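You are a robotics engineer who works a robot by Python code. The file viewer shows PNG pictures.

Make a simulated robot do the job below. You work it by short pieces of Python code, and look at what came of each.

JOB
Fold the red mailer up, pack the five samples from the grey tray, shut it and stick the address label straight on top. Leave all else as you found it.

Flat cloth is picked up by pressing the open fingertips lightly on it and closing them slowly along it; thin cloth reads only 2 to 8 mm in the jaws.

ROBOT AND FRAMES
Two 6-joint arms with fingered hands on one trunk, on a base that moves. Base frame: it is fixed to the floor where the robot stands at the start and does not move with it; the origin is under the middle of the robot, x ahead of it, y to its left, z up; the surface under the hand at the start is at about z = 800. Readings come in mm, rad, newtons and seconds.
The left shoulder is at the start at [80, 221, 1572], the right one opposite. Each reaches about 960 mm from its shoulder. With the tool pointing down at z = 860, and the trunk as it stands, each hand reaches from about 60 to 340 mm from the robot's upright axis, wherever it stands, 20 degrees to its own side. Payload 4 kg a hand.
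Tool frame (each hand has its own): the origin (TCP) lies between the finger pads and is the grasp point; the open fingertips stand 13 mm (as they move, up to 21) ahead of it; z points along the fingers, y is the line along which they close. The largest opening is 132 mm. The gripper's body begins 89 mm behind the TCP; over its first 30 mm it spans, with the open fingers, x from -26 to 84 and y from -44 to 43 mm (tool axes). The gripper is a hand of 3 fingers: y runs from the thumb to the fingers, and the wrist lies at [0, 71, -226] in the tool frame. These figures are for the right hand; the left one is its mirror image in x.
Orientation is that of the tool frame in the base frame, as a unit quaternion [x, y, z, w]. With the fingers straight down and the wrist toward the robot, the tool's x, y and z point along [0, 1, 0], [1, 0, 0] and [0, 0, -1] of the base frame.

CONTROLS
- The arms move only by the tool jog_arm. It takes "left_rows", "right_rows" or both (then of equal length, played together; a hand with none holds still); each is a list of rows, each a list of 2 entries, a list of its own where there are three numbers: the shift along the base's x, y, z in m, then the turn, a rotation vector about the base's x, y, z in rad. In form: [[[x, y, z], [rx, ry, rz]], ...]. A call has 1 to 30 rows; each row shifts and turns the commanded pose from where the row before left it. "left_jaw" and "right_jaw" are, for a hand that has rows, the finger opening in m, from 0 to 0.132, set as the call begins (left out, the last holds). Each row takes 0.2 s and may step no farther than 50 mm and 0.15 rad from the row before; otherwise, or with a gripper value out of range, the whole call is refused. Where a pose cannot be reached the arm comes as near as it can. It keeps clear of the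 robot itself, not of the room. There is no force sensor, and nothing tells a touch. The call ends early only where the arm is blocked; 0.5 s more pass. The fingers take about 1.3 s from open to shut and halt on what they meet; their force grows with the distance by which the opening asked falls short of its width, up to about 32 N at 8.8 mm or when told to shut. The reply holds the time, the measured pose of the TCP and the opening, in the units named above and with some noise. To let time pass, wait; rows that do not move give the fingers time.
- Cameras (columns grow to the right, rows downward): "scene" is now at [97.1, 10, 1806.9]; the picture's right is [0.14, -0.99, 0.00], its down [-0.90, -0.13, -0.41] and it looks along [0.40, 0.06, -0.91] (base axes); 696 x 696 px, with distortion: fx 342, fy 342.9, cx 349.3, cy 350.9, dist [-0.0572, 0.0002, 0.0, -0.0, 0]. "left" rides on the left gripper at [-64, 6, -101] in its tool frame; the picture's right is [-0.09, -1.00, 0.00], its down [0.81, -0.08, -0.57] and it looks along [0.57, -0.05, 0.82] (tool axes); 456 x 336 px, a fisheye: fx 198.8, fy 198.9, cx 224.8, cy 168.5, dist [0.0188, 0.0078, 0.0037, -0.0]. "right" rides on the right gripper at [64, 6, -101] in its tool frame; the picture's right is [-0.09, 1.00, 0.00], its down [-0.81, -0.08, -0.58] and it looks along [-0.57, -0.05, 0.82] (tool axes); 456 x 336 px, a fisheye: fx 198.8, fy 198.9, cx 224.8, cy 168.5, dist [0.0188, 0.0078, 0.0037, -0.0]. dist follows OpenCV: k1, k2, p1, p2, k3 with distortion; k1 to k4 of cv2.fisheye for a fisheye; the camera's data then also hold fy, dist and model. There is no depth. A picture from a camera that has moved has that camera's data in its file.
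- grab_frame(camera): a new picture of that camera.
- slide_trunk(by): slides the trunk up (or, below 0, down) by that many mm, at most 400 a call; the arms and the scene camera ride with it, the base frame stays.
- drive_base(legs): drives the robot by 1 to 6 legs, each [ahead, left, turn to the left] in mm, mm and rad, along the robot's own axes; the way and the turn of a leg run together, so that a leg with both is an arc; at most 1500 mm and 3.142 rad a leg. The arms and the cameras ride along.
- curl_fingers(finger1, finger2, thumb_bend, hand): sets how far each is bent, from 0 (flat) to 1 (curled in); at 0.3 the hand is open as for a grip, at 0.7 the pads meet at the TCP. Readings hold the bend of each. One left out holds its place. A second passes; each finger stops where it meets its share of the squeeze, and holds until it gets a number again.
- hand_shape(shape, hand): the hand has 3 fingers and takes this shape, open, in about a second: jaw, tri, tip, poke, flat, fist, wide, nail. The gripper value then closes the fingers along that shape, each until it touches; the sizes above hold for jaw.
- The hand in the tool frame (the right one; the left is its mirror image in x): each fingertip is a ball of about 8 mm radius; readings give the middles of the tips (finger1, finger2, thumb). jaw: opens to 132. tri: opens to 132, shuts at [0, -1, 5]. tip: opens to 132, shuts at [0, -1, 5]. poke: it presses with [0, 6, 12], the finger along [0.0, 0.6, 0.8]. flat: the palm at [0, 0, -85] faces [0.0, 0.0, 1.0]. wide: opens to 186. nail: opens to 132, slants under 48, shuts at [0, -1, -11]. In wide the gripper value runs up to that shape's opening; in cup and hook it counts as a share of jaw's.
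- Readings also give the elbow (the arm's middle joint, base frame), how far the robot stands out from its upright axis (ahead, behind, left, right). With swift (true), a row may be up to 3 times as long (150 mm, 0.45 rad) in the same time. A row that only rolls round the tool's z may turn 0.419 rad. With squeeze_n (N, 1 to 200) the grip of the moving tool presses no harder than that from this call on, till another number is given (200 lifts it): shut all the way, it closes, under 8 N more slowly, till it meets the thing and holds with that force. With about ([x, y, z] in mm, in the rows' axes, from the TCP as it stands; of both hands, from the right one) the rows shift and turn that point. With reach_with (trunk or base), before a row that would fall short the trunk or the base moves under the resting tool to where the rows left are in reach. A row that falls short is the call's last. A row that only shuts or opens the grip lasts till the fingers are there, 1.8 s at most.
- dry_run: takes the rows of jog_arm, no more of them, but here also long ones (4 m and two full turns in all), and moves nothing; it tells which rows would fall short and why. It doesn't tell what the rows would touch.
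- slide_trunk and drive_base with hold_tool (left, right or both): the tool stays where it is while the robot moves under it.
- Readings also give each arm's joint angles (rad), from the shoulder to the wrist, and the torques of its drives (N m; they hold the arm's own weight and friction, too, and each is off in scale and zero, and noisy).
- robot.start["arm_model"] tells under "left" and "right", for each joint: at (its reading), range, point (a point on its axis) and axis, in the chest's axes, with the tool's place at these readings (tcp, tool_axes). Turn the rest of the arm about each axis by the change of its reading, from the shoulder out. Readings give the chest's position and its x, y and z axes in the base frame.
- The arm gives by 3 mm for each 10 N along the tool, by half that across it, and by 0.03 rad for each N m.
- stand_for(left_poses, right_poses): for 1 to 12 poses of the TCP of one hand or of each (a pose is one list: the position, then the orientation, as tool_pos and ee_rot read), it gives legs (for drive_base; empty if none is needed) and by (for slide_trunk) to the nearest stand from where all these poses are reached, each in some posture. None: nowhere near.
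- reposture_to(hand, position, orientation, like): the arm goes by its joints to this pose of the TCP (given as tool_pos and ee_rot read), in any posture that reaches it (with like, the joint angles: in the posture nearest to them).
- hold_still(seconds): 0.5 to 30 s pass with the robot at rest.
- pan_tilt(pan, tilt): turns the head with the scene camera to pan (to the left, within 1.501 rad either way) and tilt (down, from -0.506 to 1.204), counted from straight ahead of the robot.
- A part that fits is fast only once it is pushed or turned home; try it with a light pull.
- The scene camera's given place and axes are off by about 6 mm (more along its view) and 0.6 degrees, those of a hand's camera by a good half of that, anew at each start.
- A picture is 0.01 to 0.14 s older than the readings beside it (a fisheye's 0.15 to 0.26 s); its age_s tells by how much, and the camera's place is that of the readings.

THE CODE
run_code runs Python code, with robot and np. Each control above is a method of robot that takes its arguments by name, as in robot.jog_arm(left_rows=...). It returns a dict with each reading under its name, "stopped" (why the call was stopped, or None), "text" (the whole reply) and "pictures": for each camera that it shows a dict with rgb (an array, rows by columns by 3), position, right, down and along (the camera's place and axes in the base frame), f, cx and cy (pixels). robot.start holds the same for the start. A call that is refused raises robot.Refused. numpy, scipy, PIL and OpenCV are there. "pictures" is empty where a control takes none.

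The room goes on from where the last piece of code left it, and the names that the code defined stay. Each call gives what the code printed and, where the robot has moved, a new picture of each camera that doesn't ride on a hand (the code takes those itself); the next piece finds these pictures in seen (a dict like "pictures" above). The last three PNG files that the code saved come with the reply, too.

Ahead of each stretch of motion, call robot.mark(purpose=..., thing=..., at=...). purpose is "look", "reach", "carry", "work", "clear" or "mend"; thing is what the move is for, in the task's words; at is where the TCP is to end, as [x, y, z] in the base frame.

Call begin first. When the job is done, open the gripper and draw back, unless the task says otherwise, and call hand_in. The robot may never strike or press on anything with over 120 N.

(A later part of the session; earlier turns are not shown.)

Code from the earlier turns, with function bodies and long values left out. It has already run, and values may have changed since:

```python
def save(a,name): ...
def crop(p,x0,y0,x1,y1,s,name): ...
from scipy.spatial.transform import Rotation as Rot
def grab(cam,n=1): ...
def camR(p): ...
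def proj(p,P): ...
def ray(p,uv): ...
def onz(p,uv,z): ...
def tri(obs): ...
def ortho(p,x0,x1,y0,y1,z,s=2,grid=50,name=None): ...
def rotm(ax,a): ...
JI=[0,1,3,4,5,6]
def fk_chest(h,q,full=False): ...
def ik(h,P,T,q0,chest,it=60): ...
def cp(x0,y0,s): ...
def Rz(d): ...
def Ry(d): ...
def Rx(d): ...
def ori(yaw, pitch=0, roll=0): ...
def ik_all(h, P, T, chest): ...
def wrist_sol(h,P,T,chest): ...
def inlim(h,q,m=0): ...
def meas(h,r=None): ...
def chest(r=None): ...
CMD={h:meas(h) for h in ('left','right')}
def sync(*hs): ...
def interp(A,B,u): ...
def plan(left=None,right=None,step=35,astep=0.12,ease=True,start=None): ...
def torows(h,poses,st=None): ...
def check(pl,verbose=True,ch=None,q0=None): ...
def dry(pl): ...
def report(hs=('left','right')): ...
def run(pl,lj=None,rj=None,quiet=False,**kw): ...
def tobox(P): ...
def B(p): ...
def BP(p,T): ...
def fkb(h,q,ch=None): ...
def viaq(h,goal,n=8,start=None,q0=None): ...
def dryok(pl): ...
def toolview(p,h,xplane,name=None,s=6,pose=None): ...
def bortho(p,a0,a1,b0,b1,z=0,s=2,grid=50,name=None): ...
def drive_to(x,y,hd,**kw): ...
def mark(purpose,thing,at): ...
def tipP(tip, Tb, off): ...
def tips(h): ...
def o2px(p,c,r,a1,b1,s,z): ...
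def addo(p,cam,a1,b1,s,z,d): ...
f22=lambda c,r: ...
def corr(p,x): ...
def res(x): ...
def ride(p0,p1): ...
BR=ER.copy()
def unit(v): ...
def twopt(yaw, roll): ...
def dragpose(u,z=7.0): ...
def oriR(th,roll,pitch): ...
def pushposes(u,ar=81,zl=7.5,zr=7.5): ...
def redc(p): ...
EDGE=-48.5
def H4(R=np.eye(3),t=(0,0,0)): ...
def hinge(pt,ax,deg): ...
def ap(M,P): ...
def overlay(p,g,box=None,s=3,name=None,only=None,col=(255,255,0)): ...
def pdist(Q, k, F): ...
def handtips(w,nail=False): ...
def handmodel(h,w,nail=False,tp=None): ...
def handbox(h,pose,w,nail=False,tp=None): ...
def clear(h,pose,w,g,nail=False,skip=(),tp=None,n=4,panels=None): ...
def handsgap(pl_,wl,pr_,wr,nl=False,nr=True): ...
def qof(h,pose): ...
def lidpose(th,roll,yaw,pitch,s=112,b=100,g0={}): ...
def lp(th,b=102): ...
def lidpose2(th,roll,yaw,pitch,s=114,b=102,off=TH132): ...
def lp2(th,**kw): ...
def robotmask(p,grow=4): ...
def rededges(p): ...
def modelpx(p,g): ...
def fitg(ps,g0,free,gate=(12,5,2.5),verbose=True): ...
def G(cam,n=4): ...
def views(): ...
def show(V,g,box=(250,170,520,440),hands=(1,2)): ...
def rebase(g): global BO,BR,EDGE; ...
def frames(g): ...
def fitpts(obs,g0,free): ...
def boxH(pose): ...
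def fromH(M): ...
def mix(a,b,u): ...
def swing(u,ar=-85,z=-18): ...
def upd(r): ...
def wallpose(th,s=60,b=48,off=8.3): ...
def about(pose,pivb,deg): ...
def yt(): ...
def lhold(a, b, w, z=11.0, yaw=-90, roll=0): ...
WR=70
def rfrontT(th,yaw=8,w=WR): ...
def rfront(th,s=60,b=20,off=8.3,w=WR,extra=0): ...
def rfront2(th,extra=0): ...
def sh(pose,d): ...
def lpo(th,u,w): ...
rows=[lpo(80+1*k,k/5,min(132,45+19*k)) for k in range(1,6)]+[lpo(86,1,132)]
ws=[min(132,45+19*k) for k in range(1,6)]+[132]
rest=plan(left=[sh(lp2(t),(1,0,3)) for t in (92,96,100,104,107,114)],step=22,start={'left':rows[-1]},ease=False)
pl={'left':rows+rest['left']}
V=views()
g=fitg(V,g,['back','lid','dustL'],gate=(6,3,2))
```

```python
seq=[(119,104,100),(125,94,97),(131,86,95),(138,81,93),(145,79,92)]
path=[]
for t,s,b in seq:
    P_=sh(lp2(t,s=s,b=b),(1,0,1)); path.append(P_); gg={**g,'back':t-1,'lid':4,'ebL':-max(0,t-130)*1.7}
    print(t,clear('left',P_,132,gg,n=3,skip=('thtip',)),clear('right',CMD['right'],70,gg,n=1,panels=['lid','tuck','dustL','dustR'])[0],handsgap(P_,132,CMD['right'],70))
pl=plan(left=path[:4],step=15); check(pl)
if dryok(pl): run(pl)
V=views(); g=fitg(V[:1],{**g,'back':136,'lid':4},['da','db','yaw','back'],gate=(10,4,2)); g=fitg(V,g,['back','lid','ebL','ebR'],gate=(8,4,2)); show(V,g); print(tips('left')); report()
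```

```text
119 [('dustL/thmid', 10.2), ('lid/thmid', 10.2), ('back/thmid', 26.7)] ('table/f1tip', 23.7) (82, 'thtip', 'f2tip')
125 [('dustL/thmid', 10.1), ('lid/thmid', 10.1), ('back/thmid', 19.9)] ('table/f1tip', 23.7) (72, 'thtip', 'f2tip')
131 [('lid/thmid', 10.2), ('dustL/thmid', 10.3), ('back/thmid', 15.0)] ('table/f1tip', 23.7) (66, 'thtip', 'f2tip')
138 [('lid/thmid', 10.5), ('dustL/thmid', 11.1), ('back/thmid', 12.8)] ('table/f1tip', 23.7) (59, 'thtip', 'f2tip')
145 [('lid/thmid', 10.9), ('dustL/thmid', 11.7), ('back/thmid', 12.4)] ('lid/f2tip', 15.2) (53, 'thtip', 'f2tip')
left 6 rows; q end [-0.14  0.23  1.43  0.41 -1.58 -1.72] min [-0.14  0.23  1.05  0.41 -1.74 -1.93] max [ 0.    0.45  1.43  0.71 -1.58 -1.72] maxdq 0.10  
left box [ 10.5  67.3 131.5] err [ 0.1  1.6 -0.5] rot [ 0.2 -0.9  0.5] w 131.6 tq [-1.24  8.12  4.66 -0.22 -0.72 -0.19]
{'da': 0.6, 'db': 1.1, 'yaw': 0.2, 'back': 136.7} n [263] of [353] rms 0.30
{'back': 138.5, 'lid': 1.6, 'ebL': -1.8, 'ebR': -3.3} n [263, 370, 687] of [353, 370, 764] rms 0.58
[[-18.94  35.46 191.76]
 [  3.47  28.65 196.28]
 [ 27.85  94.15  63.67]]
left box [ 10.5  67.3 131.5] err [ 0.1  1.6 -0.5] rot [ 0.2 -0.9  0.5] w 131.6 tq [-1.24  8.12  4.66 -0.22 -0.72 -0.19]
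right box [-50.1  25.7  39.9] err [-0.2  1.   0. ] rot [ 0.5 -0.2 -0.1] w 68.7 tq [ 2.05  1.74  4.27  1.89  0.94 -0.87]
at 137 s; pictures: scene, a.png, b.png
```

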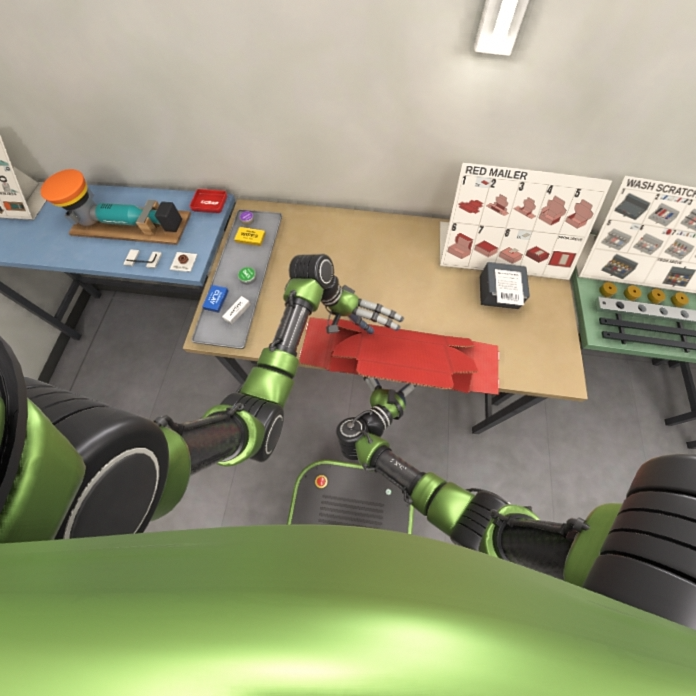

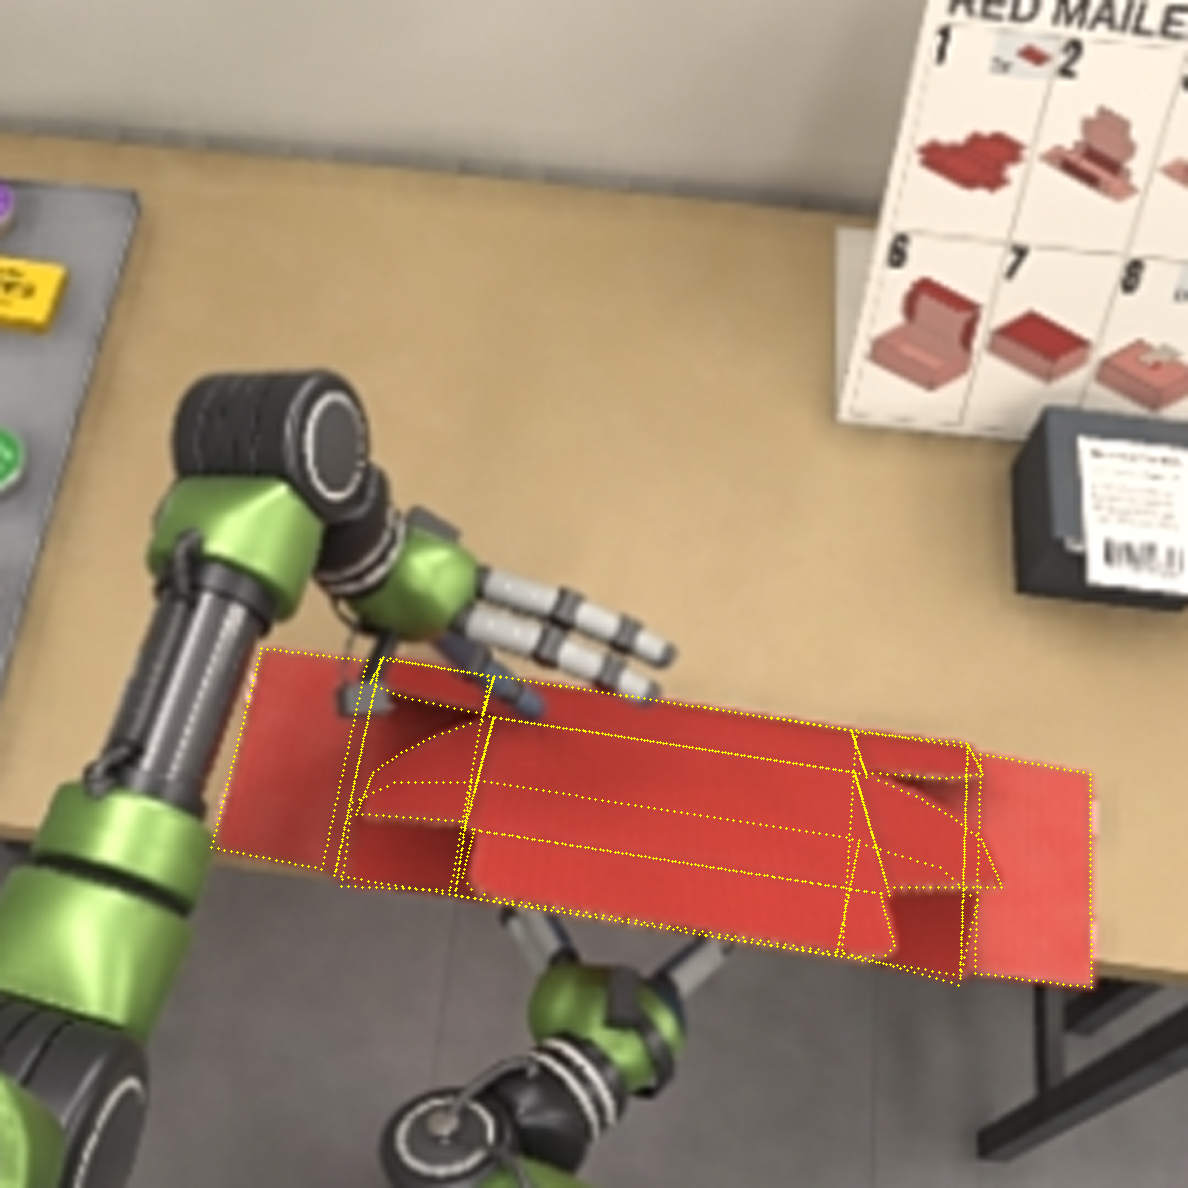

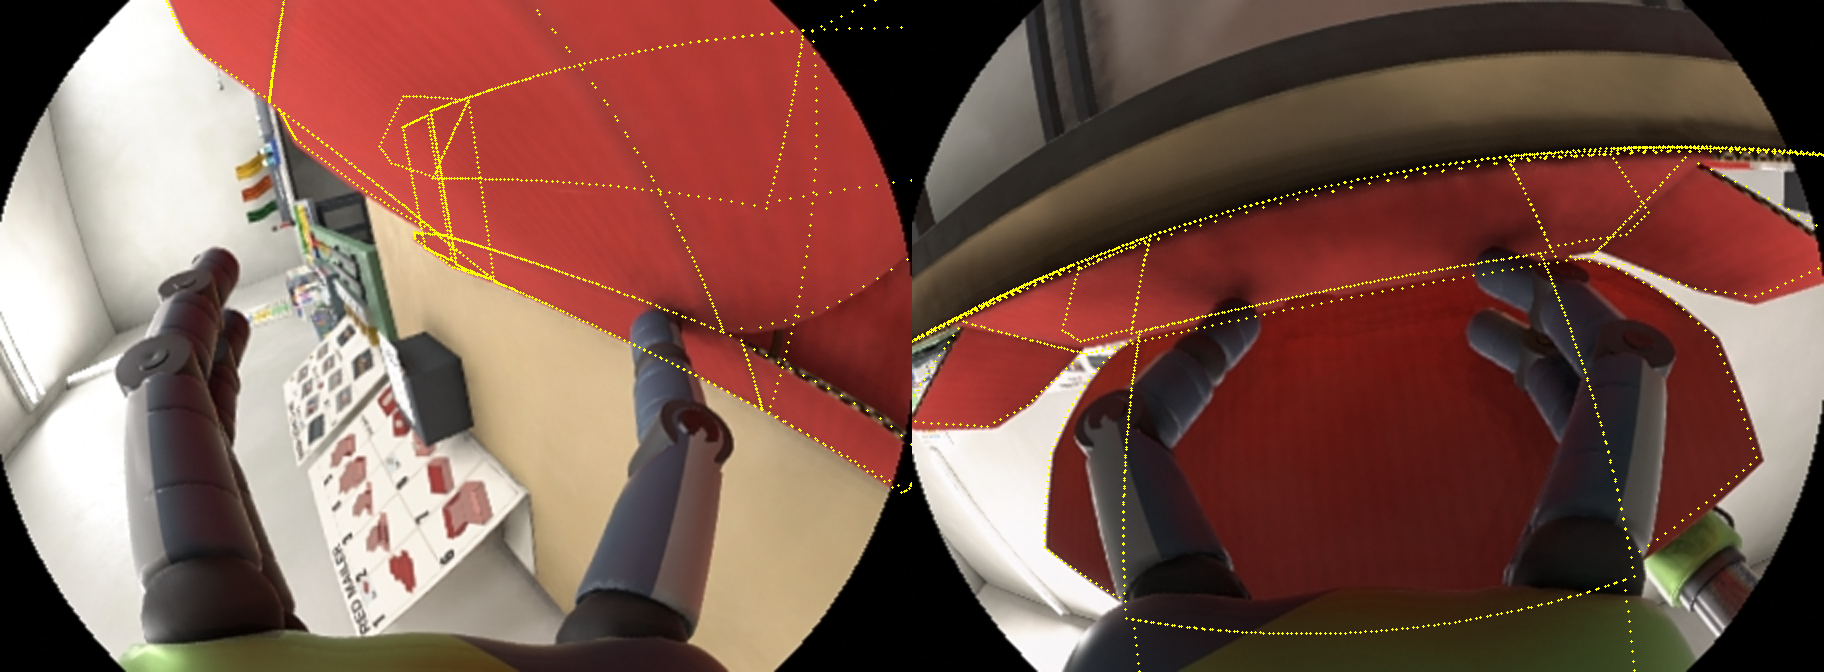

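```python
def touch(h,Tb,w,F,xy,side=-1,extra=0,which=None,tp=None):
    # hand pose so that its leading tip touches the panel's outer (side=-1) or inner (+1) face; tips' middle (or tip `which`) at xy
    tp=np.array(handtips(w) if tp is None else tp,float); L=(tp@Tb.T)@F[:3,:3]
    c=L[which] if which is not None else (L[0]+L[1]+2*L[2])/4
    z=(-8.0-L[:,2].max()+extra) if side<0 else (11.0-L[:,2].min()-extra)
    return BP(ap(F,np.array([xy[0]-c[0],xy[1]-c[1],z])),Tb)
def angles(T): return T
T_now=BR.T@CMD['left'][1]
WL=10
seq=[(134,80,94,112),(130,76,95,92),(125,70,96,72),(120,64,97,52),(114,58,98,32),(108,52,99,12),(100,48,100,10),(90,44,102,10),(80,40,104,10),(70,36,106,10),(60,32,108,10)]
Tend=ori(-120,56)
rows=[]
for k,(t,s,b,w) in enumerate(seq):
    u=min(1,(k+1)/7); Tb=interp((np.zeros(3),T_now),(np.zeros(3),Tend),u)[1]
    P_=touch('left',Tb,w,frames({'back':t})['back'],(80+s,b),which=2); rows.append(P_); q=qof('left',P_)
    print(t,tobox(P_[0]).round(),round(np.linalg.norm(P_[0]-([CMD['left']]+rows)[k][0])),clear('left',P_,w,{**g,'back':t},n=4),None if q is None else q[JI])
```

```text
134 [ 17.  70. 124.] 11 [('lid/thtip', -0.1), ('back/thtip', 0.7), ('dustL/thmid', 8.3), ('ebL/thmid', 12.8)] [-0.13  0.27  1.36  0.39 -1.58 -1.77]
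130 [ 26.  75. 115.] 14 [('lid/thtip', -0.2), ('back/thtip', -0.2), ('dustL/thmid', 7.0), ('ebL/thmid', 9.2)] [-0.13  0.32  1.26  0.37 -1.58 -1.81]
125 [ 38.  80. 105.] 16 [('back/thtip', -0.2), ('lid/thtip', 1.5), ('ebL/thmid', 7.8), ('dustL/thtip', 8.4)] [-0.13  0.39  1.15  0.35 -1.55 -1.87]
120 [49. 85. 94.] 17 [('back/thtip', -0.2), ('lid/f1tip', 5.2), ('ebL/thmid', 7.4), ('dustL/thtip', 12.0)] [-0.13  0.46  1.01  0.33 -1.52 -1.92]
114 [65. 90. 84.] 20 [('lid/f1tip', 0.5), ('back/thtip', 4.8), ('ebL/thmid', 12.3), ('dustL/thtip', 19.7)] [-0.12  0.56  0.82  0.31 -1.46 -1.98]
108 [80. 95. 72.] 20 [('lid/f1tip', -0.2), ('back/f1tip', 0.7), ('dustL/f1mid', 15.4), ('ebL/thtip', 17.6)] [-0.12  0.71  0.53  0.29 -1.34 -2.05]
100 [93. 97. 67.] 13 [('back/f1tip', -0.3), ('lid/f1tip', 0.2), ('dustL/f1mid', 12.8), ('ebL/f1tip', 20.8)] None
90 [105.  99.  59.] 15 [('back/f1tip', -0.3), ('lid/f1tip', 0.6), ('dustL/f1mid', 6.7), ('ebL/f1tip', 17.0)] None
80 [115. 101.  49.] 14 [('lid/f1mid', -3.7), ('dustL/f1mid', -2.0), ('back/f1mid', -1.6), ('ebL/f1mid', 12.0)] None
70 [122. 103.  38.] 14 [('lid/f1mid', -12.4), ('dustL/f1prox', -8.9), ('back/f1mid', -6.2), ('ebL/f1mid', 6.2)] None
60 [125. 105.  25.] 13 [('dustL/f1prox', -12.0), ('back/f1mid', -9.6), ('lid/f1mid', -6.6), ('table/thmid', -4.5)] None
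at 137 s; pictures: none, as the robot has not moved
```

```python
def oL(roll,yaw,pitch): return Ry(-roll)@ori(yaw,pitch)
back=[sh(lp2(t,s=s,b=b),(1,0,1)) for t,s,b in [(131,86,95),(125,94,97),(119,104,100)]]+[sh(lp2(t),(1,0,3)) for t in (114,107,104,100,96,92,86)]
for t,s,b in ((76,108,104),(66,100,106),(58,92,108)):
    P_=sh(lidpose2(t,32,-100,98,s=s,b=b),(1,0,2)); back.append(P_); q=qof('left',P_)
    print(t,tobox(P_[0]).round(),clear('left',P_,132,{**g,'back':t,'lid':0},n=4),None if q is None else q[JI])
def earL(e,wall,o,d=55,s=30,k='ebL',extra=0):
    gg={('back' if k[1]=='b' else 'front'):wall,k:e}; sg=1 if k[1]=='b' else -1
    return touch('left',oL(*o),132,frames(gg)[k],(sg*(80+s),121+d),which=2,extra=extra,tp=[handtips(132)[2]]*3)
for e,wall,o in [(0,66,(20,-98,88)),(20,67,(15,-95,84)),(45,68,(10,-90,80)),(70,68,(5,-85,76)),(95,67,(0,-78,72)),(120,63,(0,-68,68)),(145,58,(0,-58,66)),(170,50,(0,-50,64))]:
    P_=earL(e,wall,o); q=qof('left',P_); gg={**g,'back':wall,'ebL':e,'lid':0}
    print(e,tobox(P_[0]).round(),clear('left',P_,132,gg,n=4),clear('left',P_,132,gg,n=1,skip=('thtip',)),handsgap(P_,132,CMD['right'],70),None if q is None else q[JI])
```

```text
76 [ 80. 118. 169.] [('lid/thtip', 0.2), ('dustL/thtip', 0.8), ('back/thtip', 25.9), ('ebL/thtip', 30.8)] [ 0.09  0.49  0.81  1.04 -1.38 -2.43]
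66 [ 94. 120. 154.] [('lid/thtip', -0.2), ('dustL/thtip', 0.1), ('back/thtip', 18.1), ('ebL/thtip', 22.8)] [ 0.09  0.6   0.57  1.07 -1.32 -2.54]
58 [101. 122. 140.] [('lid/thtip', -0.4), ('dustL/thtip', -0.1), ('back/thtip', 10.5), ('ebL/thtip', 14.9)] None
0 [ 76. 178.  95.] [('ebL/thmid', -1.9), ('table/thtip', 17.0), ('outL/thtip', 22.0), ('stripL/thmid', 27.4)] [('ebL/thmid', -1.9)] (154, 'f1tip', 'f2tip') [ 0.19  0.58  0.52  0.89 -1.29 -2.43]
20 [ 63. 173. 105.] [('ebL/thtip', -0.5), ('outL/thtip', 22.1), ('table/thtip', 25.0), ('stripL/thmid', 27.1)] [('ebL/thmid', 3.4)] (152, 'thtip', 'f2tip') [ 0.18  0.41  0.87  0.8  -1.39 -2.17]
45 [ 48. 158. 115.] [('ebL/thtip', -0.9), ('outL/thtip', 30.4), ('table/thtip', 33.4), ('stripL/thmid', 37.9)] [('ebL/thmid', 9.2)] (129, 'thtip', 'f2tip') [ 0.15  0.28  1.14  0.72 -1.44 -1.92]
70 [ 41. 135. 121.] [('ebL/thtip', -1.2), ('outL/thtip', 36.5), ('table/thtip', 39.5), ('base/thtip', 41.9)] [('ebL/thmid', 13.7)] (106, 'thtip', 'f2tip') [ 0.09  0.2   1.31  0.64 -1.47 -1.68]
95 [ 44. 107. 123.] [('ebL/thtip', -1.2), ('base/thtip', 39.8), ('outL/thtip', 39.8), ('table/thtip', 42.8)] [('ebL/thmid', 16.2)] (86, 'thtip', 'f2tip') [-0.    0.16  1.41  0.55 -1.48 -1.42]
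120 [ 56.  80. 123.] [('ebL/thtip', -0.9), ('base/thtip', 41.0), ('back/thtip', 43.1), ('table/thtip', 44.0)] [('ebL/thmid', 17.4)] (80, 'thtip', 'f2tip') [-0.11  0.11  1.51  0.44 -1.41 -1.13]
145 [ 76.  59. 118.] [('ebL/thtip', -0.5), ('back/thtip', 30.1), ('base/thtip', 36.8), ('table/thtip', 39.8)] [('ebL/thmid', 17.9)] (80, 'thmid', 'f2tip') [-0.21  0.11  1.51  0.34 -1.33 -0.87]
170 [103.  46. 106.] [('ebL/thtip', 0.0), ('back/thtip', 9.7), ('base/thtip', 25.9), ('table/thtip', 28.6)] [('ebL/thmid', 16.7)] (84, 'cam', 'f2tip') [-0.27  0.16  1.44  0.26 -1.26 -0.67]
at 137 s; pictures: none, as the robot has not moved
```

```python
def thB(wall,s,b,o,extra=0): return touch('left',oL(*o),132,frames({'back':wall})['back'],(80+s,b),which=2,extra=extra,tp=[handtips(132)[2]]*3)
b2=back[:11]+[thB(65,88,110,(30,-99,96)),thB(61,60,140,(26,-99,92),extra=-1),thB(61,34,172,(20,-100,88),extra=-2)]
pl=plan(left=b2,step=25,astep=0.13); check(pl)
for P_ in b2[-3:]: print(clear('left',P_,132,{**g,'back':64,'lid':1,'ebL':0},n=4))
if dryok(pl):
    mark('reach','back left ear of the red mailer',b2[-1][0]); run(pl)
V=views(); g=fitg(V[:1],{**g,'back':64,'lid':0,'ebL':0,'ebR':0},['da','db','yaw','back'],gate=(12,4,2)); g=fitg(V,g,['back','lid','ebL','ebR'],gate=(8,4,2)); show(V,g); print(tips('left'))
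```

```text
left 15 rows; q end [ 0.18  0.67  0.36  0.89 -1.26 -2.5 ] min [-0.11  0.27  0.36  0.46 -1.74 -2.5 ] max [ 0.18  0.7   1.37  1.04 -1.26 -1.76] maxdq 0.25  
[('lid/thtip', -1.5), ('dustL/thtip', -0.7), ('back/thtip', 4.8), ('ebL/thtip', 8.7)]
[('ebL/thmid', 1.8), ('back/thtip', 12.7), ('dustL/thtip', 21.7), ('lid/thtip', 23.1)]
[('ebL/thmid', 1.9), ('table/thtip', 17.7), ('outL/thtip', 26.4), ('stripL/thmid', 33.0)]
left box [ 79.6 173.3  93.5] err [-1.7 -0.6 -2.6] rot [-0.2 -0.1  0.1] w 131.7 tq [-0.37 17.04  4.7   0.34 -0.38 -0.11]
{'da': 13.7, 'db': 0.1, 'yaw': 1.2, 'back': 64.1} n [511] of [604] rms 0.51
{'back': 63.1, 'lid': -0.5, 'ebL': 6.8, 'ebR': -1.6} n [510, 484, 593] of [604, 499, 614] rms 0.57
[[ 42.64 168.54 157.75]
 [ 64.08 163.76 167.05]
 [105.87 172.56  22.67]]
at 141 s; pictures: scene, a.png, b.png
```

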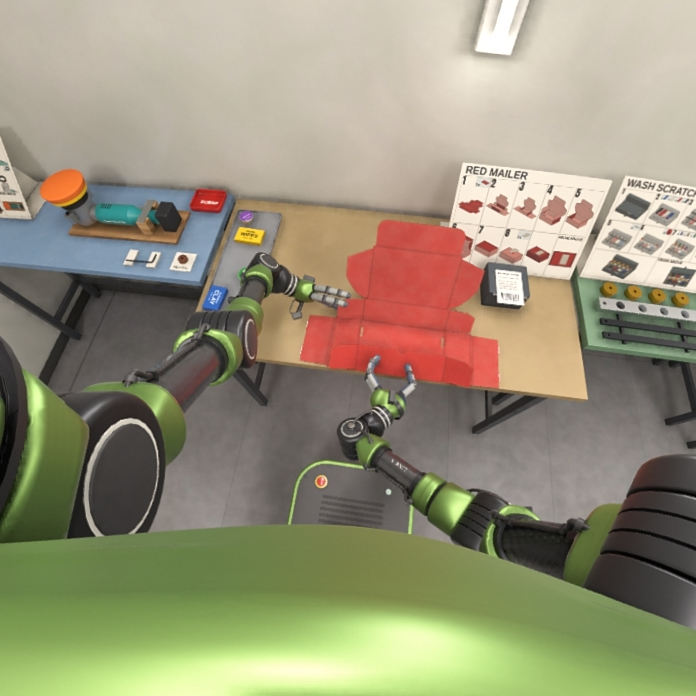

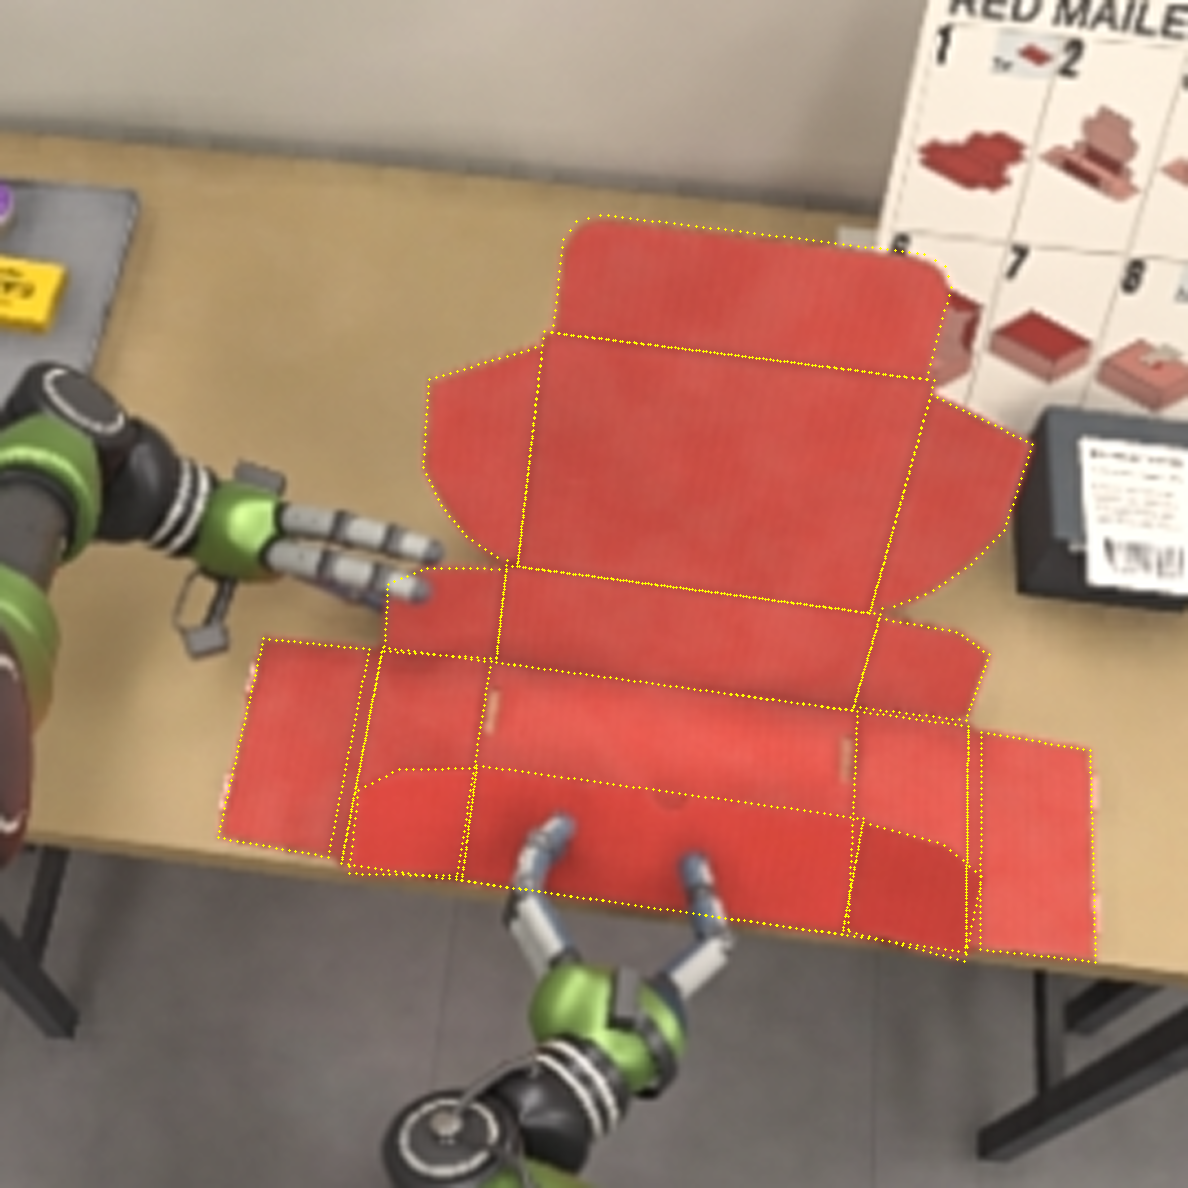

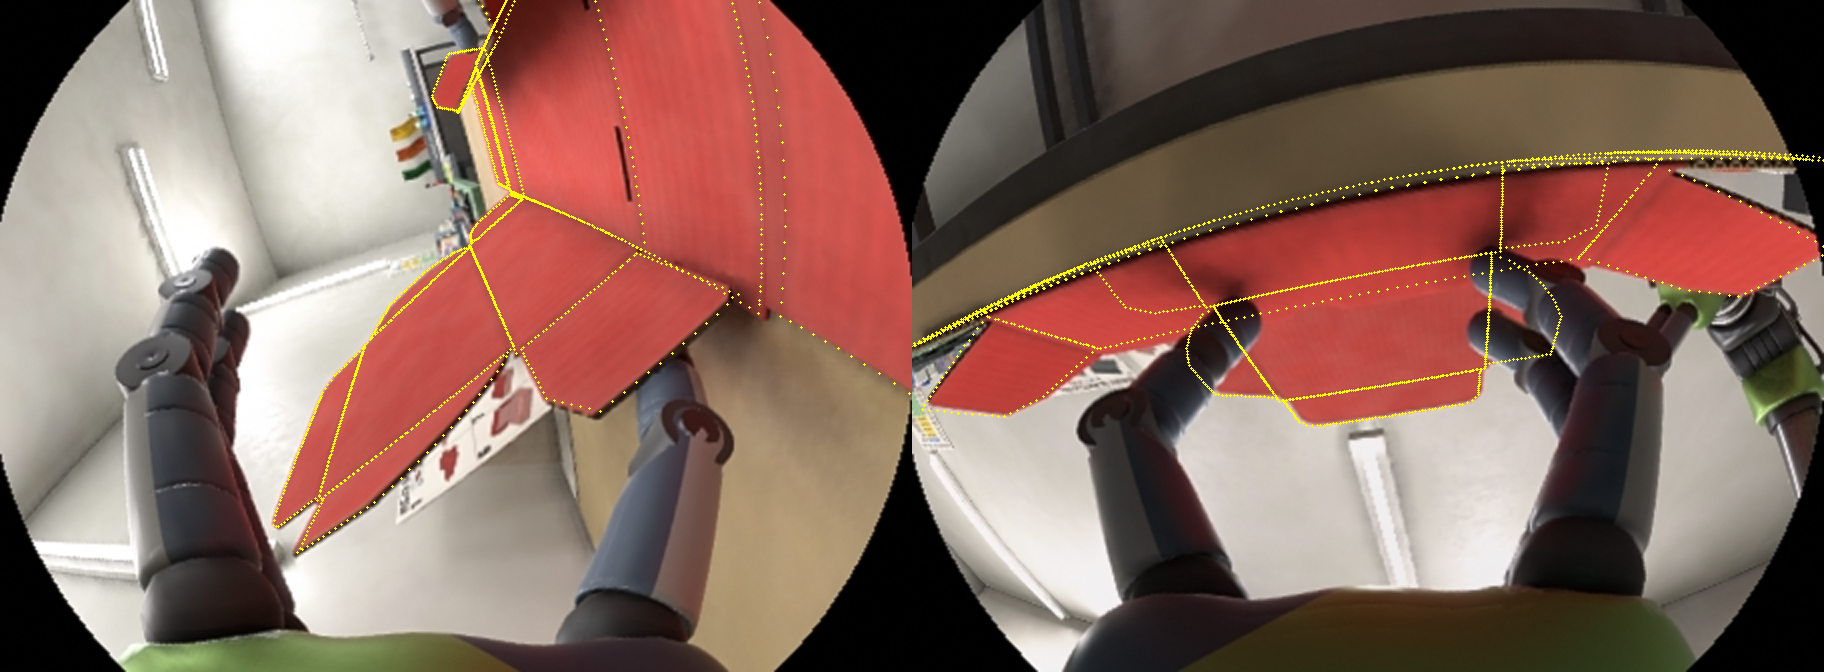

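```python
g=fitg(V[2:],{**g,'front':138},['front','efL','efR'],gate=(10,4,2)); rebase(g); print(EDGE,yt()); report(); print(tips('right'))
def pinchF(h,wall,b,s=54,pitch=None,yaw=0):
    F=frames({'front':wall})['front']; Tb=ori(yaw,90-wall if pitch is None else pitch)
    return tipP(ap(F,(-80-s,b,1.5)),Tb,(0,0,4.5))
for wall in (72,68,64,60): print(wall,qof('right',pinchF('right',wall,-35))[JI],qof('left',pinchF('left',wall,35))[JI])
for t,s in ((125,38),(105,44),(85,48),(66,50)):
    P_=rfront(t,s=s,b=24); print(t,tobox(P_[0]).round(),clear('right',P_,70,{**g,'front':t,'efL':-10},n=3))
```

```text
{'front': 141.6, 'efL': -24.7, 'efR': -23.5} n [600] of [614] rms 0.50
-78.39774715378368 -0.6977925348787466
left box [ 69.5 171.8  93.5] err [-1.7 -0.5 -2.6] rot [-0.2 -0.1  0.1] w 131.7 tq [-0.37 17.04  4.7   0.34 -0.38 -0.11]
right box [-63.5  25.   38.8] err [-0.5 -1.  -1.1] rot [0.7 0.2 0.1] w 69.4 tq [ 0.97  4.87  6.34  0.03 -0.04 -0.24]
[[-60.91  67.95  30.48]
 [-57.97  65.78  54.62]
 [-60.7  -18.99  33.27]]
72 [-0.32 -0.08  1.78  0.14 -2.07  0.37] [-0.66  0.12  1.56  0.25 -1.98  0.72]
68 [-0.34 -0.13  1.83  0.12 -2.    0.38] [-0.69  0.07  1.61  0.21 -1.93  0.73]
64 [-0.36 -0.18  1.87  0.09 -1.92  0.39] [-0.72  0.03  1.65  0.17 -1.87  0.75]
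60 [-0.38 -0.23  1.89  0.07 -1.83  0.41] [-0.76 -0.01  1.68  0.12 -1.8   0.77]
125 [-80.  24.  35.] [('front/thtip', 0.3), ('base/f1tip', 12.7), ('table/f1tip', 16.0)]
105 [-91.  24.  39.] [('front/thtip', 0.3), ('base/f1tip', 19.4), ('table/f1tip', 23.1)]
85 [-103.   24.   37.] [('front/thtip', 0.3), ('base/f1tip', 26.0), ('table/f1tip', 29.7)]
66 [-114.   24.   30.] [('front/thtip', 0.3), ('base/thtip', 27.0), ('table/thtip', 30.7)]
at 141 s; pictures: none, as the robot has not moved
```

```python
path=[rfront(t,s=s,b=24) for t,s in ((125,38),(105,44),(85,48),(66,52))]
path.append((B((-140,15,55)),path[-1][1]))
mark('clear','front wall of the red mailer',path[-1][0])
run(plan(right=path,step=16))
V=views(); g=fitg(V[:1],{**g,'front':75,'efL':-10,'efR':-10},['da','db','yaw'],gate=(8,4,2)); g=fitg(V,g,['front','efL','efR','back','ebL'],gate=(12,5,2)); show(V,g)
```

```text
right box [-141.2   12.3   52.1] err [-1.2 -2.7 -2.9] rot [ 0.3  0.7 -0.1] w 69.3 tq [ 0.88  0.5   7.56 -0.95 -0.57  0.27]
{'da': -2.2, 'db': -1.3, 'yaw': 0.9} n [540] of [635] rms 0.60
{'front': 84.7, 'efL': -15.6, 'efR': -10.6, 'back': 62.8, 'ebL': 2.9} n [540, 511, 556] of [635, 522, 556] rms 0.54
at 144 s; pictures: scene, a.png, b.png
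```

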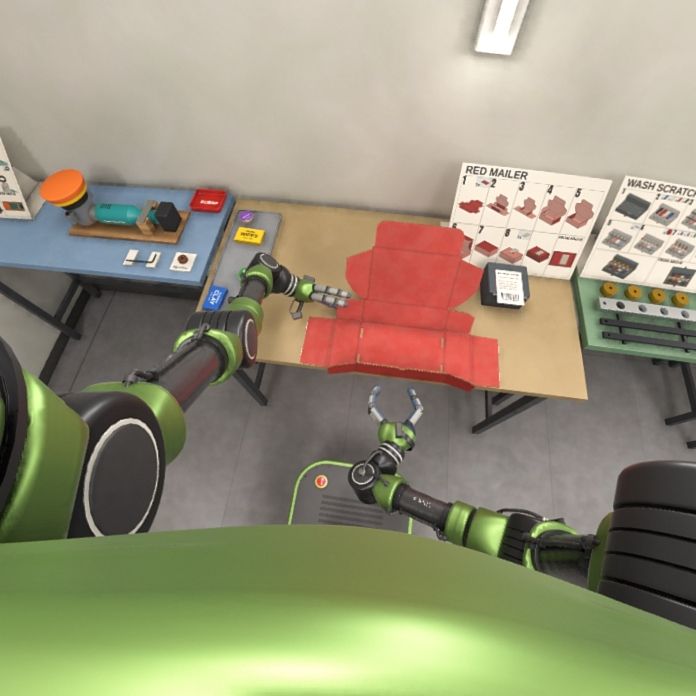

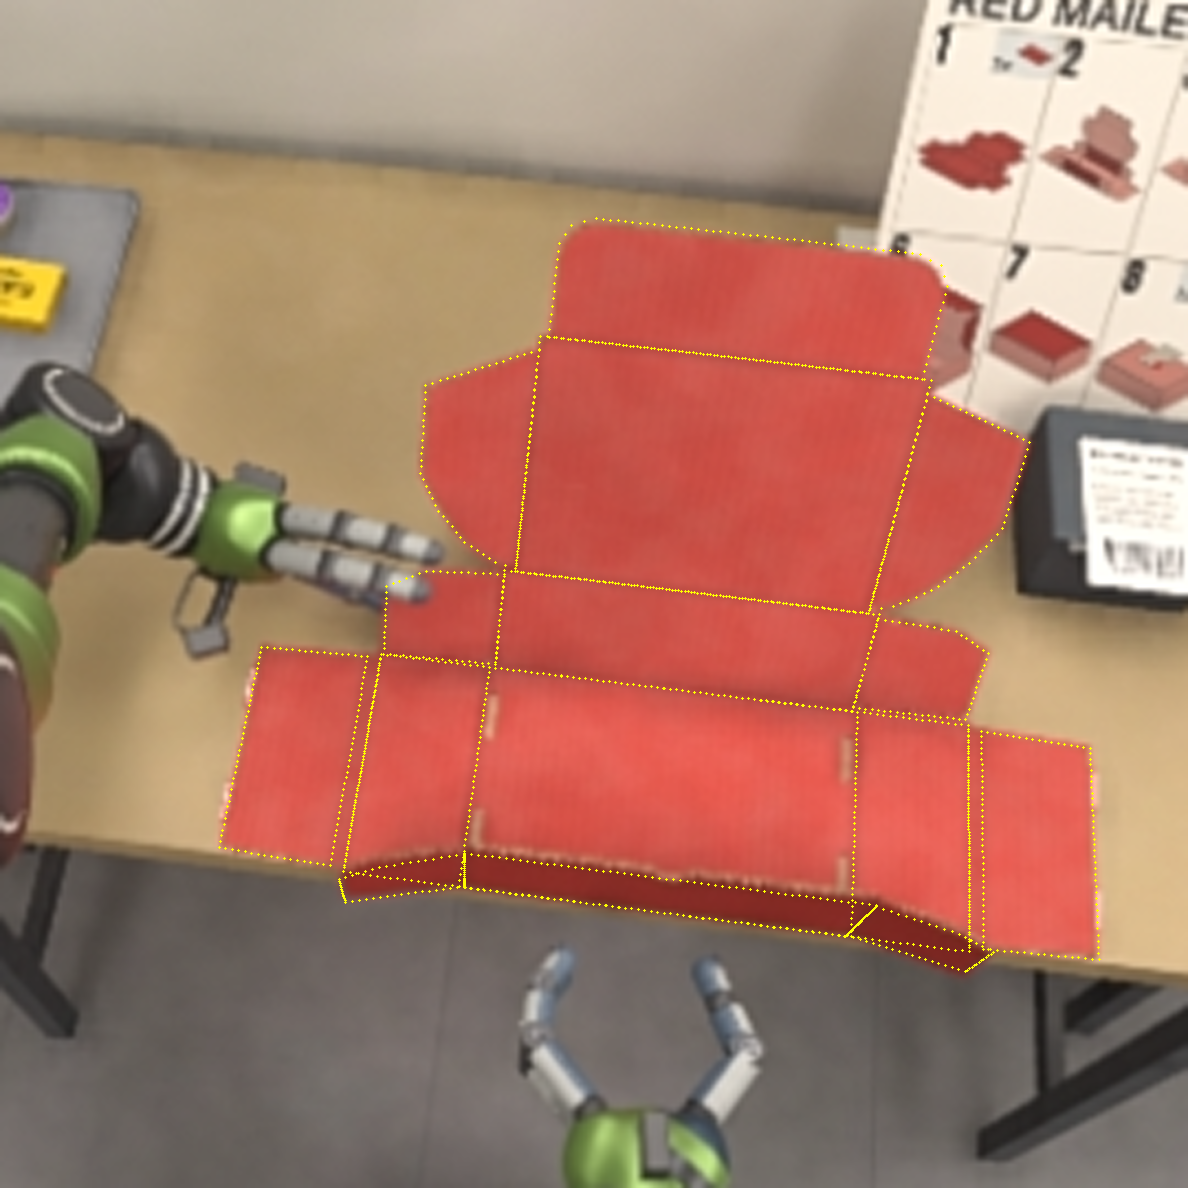

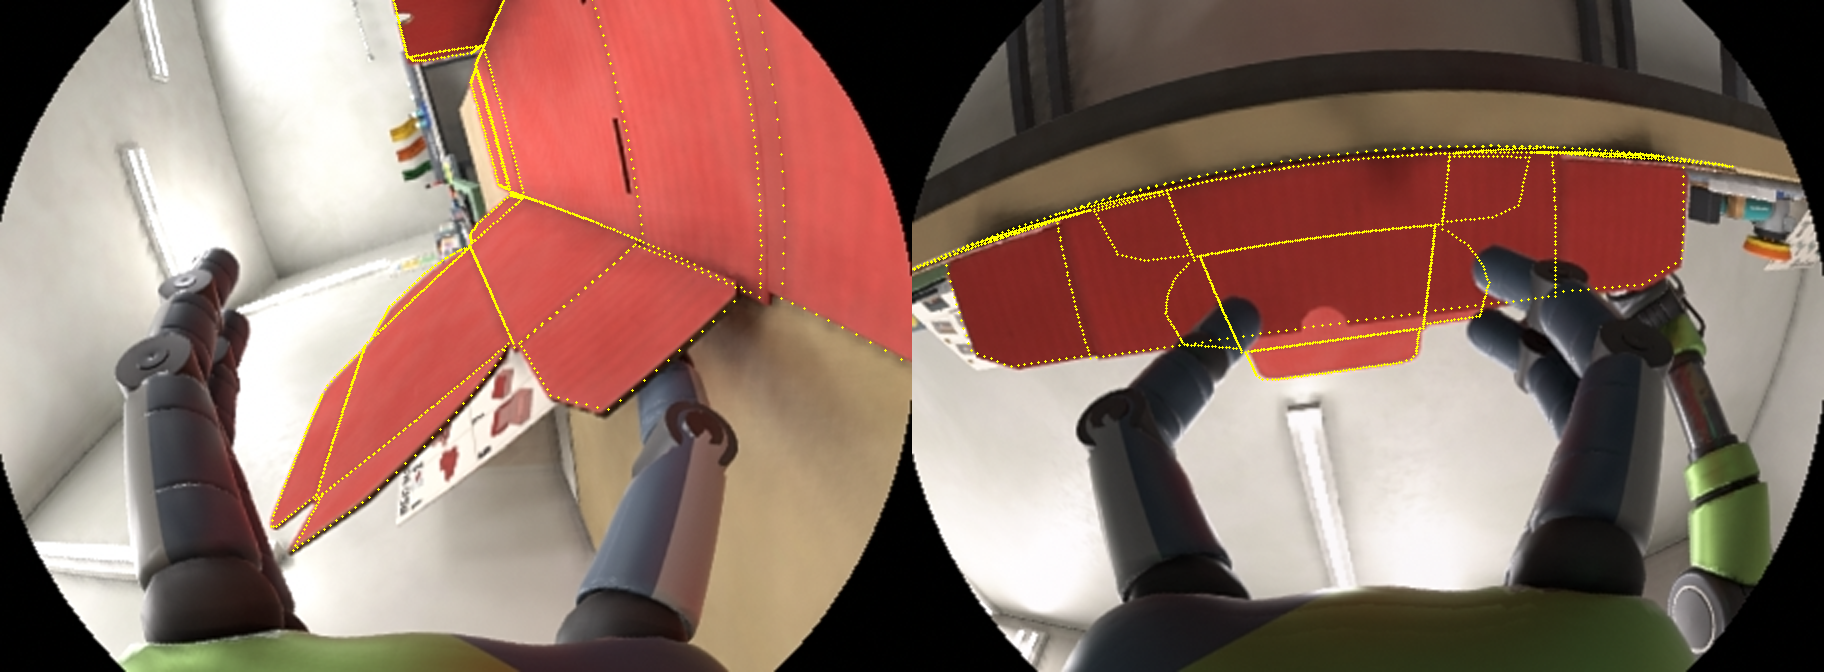

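```python
rebase(g); print(EDGE,yt())
def rfront3(th,s=48,b=50,yaw=2,extra=0):
    F=frames({'front':th})['front']; roll=np.interp(th,[85,145],[78,76])
    T=Rz(yaw)@Ry(-roll)@ori(90,0); tp=np.array(handtips(WR))
    from scipy.optimize import brentq
    def gap(al):
        L=(tp@(T@Rz(al)).T)@F[:3,:3]; return L[0,2]-L[2,2]
    al=brentq(gap,-40,40) if th>=115 else brentq(lambda al:((T@Rz(al))@(tp[0]-tp[2]))[2],-30,30)
    Tb=T@Rz(al); L=(tp@Tb.T)@F[:3,:3]
    return BP(ap(F,np.array([-80-s-(L[0,0]+L[2,0])/2,b,-8.3-L[:,2].max()+extra])),Tb)
for t in (80,95,110,120,130,140,147):
    P_=rfront3(t); print(t,tobox(P_[0]).round(),clear('right',P_,70,{**g,'front':t,'efL':-13 if t<135 else -27},n=5),qof('right',P_)[JI],clear('right',P_,70,{'back':152},n=1,panels=['lid','tuck','dustL'])[0])
S0_=thB(63,22,82,(22,-100,86),extra=0); print(clear('left',S0_,132,g,n=4),qof('left',S0_))
for o in [(22,-104,86),(15,-106,82),(10,-108,80)]:
    S0_=thB(63,22,84,o); print(o,clear('left',S0_,132,g,n=4),qof('left',S0_))
```

```text
-76.19012604299424 0.1575231412301052
80 [-109.   50.   53.] [('front/f2tip', 0.3), ('efL/f2tip', 21.9), ('base/thtip', 40.8), ('table/thtip', 45.5), ('outL/f1tip', 50.5)] [-1.19 -0.16  1.3  -1.22 -1.73  0.46] ('lid/f2tip', 16.3)
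95 [-90.  50.  57.] [('front/f2tip', 0.3), ('efL/f1tip', 20.2), ('base/thtip', 39.6), ('table/thtip', 43.2), ('outL/f1tip', 48.5)] [-1.13 -0.15  1.31 -1.24 -1.68  0.42] ('lid/f2tip', 3.7)
110 [-77.  50.  57.] [('front/thtip', 0.3), ('efL/f1tip', 20.0), ('base/f1tip', 39.4), ('table/f1tip', 42.4), ('outL/f1tip', 48.0)] [-1.08 -0.13  1.31 -1.26 -1.64  0.39] ('lid/f2tip', -2.6)
120 [-68.  50.  55.] [('front/f1tip', 0.3), ('efL/f1tip', 19.8), ('base/f1tip', 32.5), ('table/f1tip', 35.5), ('outL/f1mid', 42.0)] [-1.06 -0.11  1.26 -1.32 -1.64  0.32] ('lid/f2tip', -0.8)
130 [-60.  50.  51.] [('front/thtip', 0.3), ('efL/f1tip', 19.4), ('base/f1tip', 31.0), ('table/f1tip', 34.0), ('outL/f1mid', 40.6)] [-1.03 -0.1   1.25 -1.3  -1.6   0.35] ('lid/f2tip', -3.3)
140 [-52.  50.  47.] [('front/thtip', 0.3), ('efL/f1tip', 19.2), ('base/f1tip', 27.2), ('table/f1tip', 30.2), ('outL/f1mid', 37.4)] [-1.01 -0.09  1.23 -1.29 -1.58  0.36] ('lid/f2tip', -3.4)
147 [-48.  50.  43.] [('front/f1tip', 0.3), ('efL/f1tip', 18.8), ('base/f1tip', 23.7), ('table/f1tip', 26.7), ('outL/f1mid', 34.4)] [-1.   -0.07  1.21 -1.29 -1.56  0.37] ('lid/f2tip', -2.4)
[('ebL/thprox', -10.8), ('back/thmid', -4.9), ('table/thtip', 8.8), ('base/thtip', 14.5)] [ 0.    0.46  0.    0.73  0.88 -1.17 -2.26]
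(22, -104, 86) [('ebL/thprox', -12.5), ('back/thmid', -2.9), ('table/thtip', 8.8), ('base/thtip', 14.5)] [-0.    0.52  0.    0.65  0.85 -1.19 -2.31]
(15, -106, 82) [('ebL/thprox', -11.5), ('back/thmid', -2.5), ('dustL/palm', 1.9), ('table/thtip', 8.8)] [-0.03  0.59  0.    0.57  0.75 -1.23 -2.2 ]
(10, -108, 80) [('ebL/thprox', -10.7), ('dustL/palm', -9.4), ('back/thmid', -1.0), ('table/thtip', 8.8)] [-0.04  0.76  0.    0.28  0.72 -1.19 -2.23]
at 144 s; pictures: none, as the robot has not moved
```

```python
for s,b in ((36,100),(44,100),(52,96)):
  for o in [(30,-100,96),(38,-102,98),(40,-104,104),(30,-104,104)]:
    S0_=thB(63,s,b,o); q=qof('left',S0_); print(s,b,o,clear('left',S0_,132,g,n=3,skip=('thtip',)),None if q is None else q[JI].round(2))
```

```text
36 100 (30, -100, 96) [('ebL/thprox', -11.6), ('back/thmid', -0.3), ('table/thmid', 22.8)] None
36 100 (38, -102, 98) [('ebL/thprox', -11.0), ('back/thmid', 0.1), ('table/thmid', 23.0)] None
36 100 (40, -104, 104) [('ebL/thprox', -5.6), ('back/thmid', 2.2), ('table/thmid', 21.9)] None
36 100 (30, -104, 104) [('ebL/thprox', -0.9), ('back/thmid', 2.9), ('table/thmid', 20.5)] None
44 100 (30, -100, 96) [('ebL/thprox', -11.3), ('back/thmid', -0.3), ('lid/thmid', 20.2)] [ 0.08  0.64  0.34  1.11 -1.18 -2.67]
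44 100 (38, -102, 98) [('ebL/thprox', -10.9), ('back/thmid', 0.1), ('lid/thmid', 19.9)] [ 0.09  0.65  0.31  1.17 -1.16 -2.85]
44 100 (40, -104, 104) [('ebL/thprox', -2.8), ('back/thmid', 2.2), ('lid/thmid', 20.8)] None
44 100 (30, -104, 104) [('ebL/thprox', 1.1), ('back/thmid', 2.8), ('lid/thmid', 21.6)] None
52 96 (30, -100, 96) [('ebL/thprox', -7.9), ('back/thmid', -0.4), ('lid/thmid', 12.3)] [ 0.07  0.61  0.42  1.09 -1.19 -2.61]
52 96 (38, -102, 98) [('ebL/thprox', -7.1), ('back/thmid', 0.1), ('lid/thmid', 12.0)] [ 0.08  0.61  0.41  1.14 -1.18 -2.78]
52 96 (40, -104, 104) [('ebL/thprox', -1.6), ('back/thmid', 2.2), ('lid/thmid', 13.2)] None
52 96 (30, -104, 104) [('ebL/thprox', 1.9), ('back/thmid', 2.8), ('lid/thmid', 14.1)] None
at 144 s; pictures: none, as the robot has not moved
```

```python
Lw=[thB(61,60,140,(26,-99,92),extra=-1),thB(64,84,106,(30,-99,96),extra=0)]
Rw=[sh(rfront3(82,s=60,b=55),(-14,0,0)),rfront3(82,s=60,b=55)]
pl=plan(left=Lw,right=Rw,step=25); check(pl)
for P_ in Lw: print(clear('left',P_,132,g,n=3))
mark('reach','back and front walls of the red mailer',Lw[-1][0])
if dryok(pl): run(pl)
path=[rfront3(t,s=s,b=55) for t,s in ((92,60),(102,58),(112,56),(122,53),(132,50),(142,47))]
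mark('work','hold the red mailer down by its front wall',path[-1][0])
run(plan(right=path,step=10))
V=views(); g=fitg(V[:1],{**g,'front':135,'efL':-18,'efR':-18},['da','db','yaw','back'],gate=(12,4,2)); g=fitg(V,g,['front','efL','efR','back'],gate=(12,5,2)); show(V,g); print(tips('right'))
```

```text
left 5 rows; q end [ 0.09  0.56  0.61  1.06 -1.27 -2.48] min [ 0.09  0.56  0.49  0.9  -1.29 -2.48] max [ 0.17  0.61  0.61  1.06 -1.27 -2.46] maxdq 0.06  
right 5 rows; q end [-1.19 -0.16  1.35 -1.22 -1.74  0.42] min [-1.25 -0.26  1.35 -1.3  -1.78  0.42] max [-1.19 -0.16  1.37 -1.21 -1.74  0.43] maxdq 0.06  
[('ebL/thmid', 3.3), ('back/thtip', 13.2), ('dustL/thtip', 21.4)]
[('lid/thtip', -1.9), ('dustL/thtip', -1.8), ('back/thtip', 1.7)]
left box [ 89.6 118.4 133.2] err [-0.5  0.3 -4.5] rot [0.  0.1 0.2] w 131.2 tq [-0.36 16.68  5.06  0.5  -0.38 -0.07]
right box [-109.5   53.8   62. ] err [-1.6 -1.2 -3.4] rot [0.1 0.6 0.3] w 69.3 tq [ 1.12  5.42  7.52 -0.94 -0.43  0.29]
right box [-54.1  53.1  40.8] err [-2.2 -1.9 -4.3] rot [0.2 0.1 0.1] w 69.2 tq [ 2.03  6.64  7.47 -0.43 -0.03  0.08]
{'da': 27.2, 'db': -0.8, 'yaw': 1.7, 'back': 82.0} n [480] of [590] rms 0.56
{'front': 113.6, 'efL': -19.0, 'efR': -13.3, 'back': 80.3} n [411, 443, 621] of [590, 569, 640] rms 0.55
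[[-54.31  96.35  32.55]
 [-49.83  94.28  55.98]
 [-51.59  11.47  35.98]]
at 148 s; pictures: scene, a.png, b.png
```

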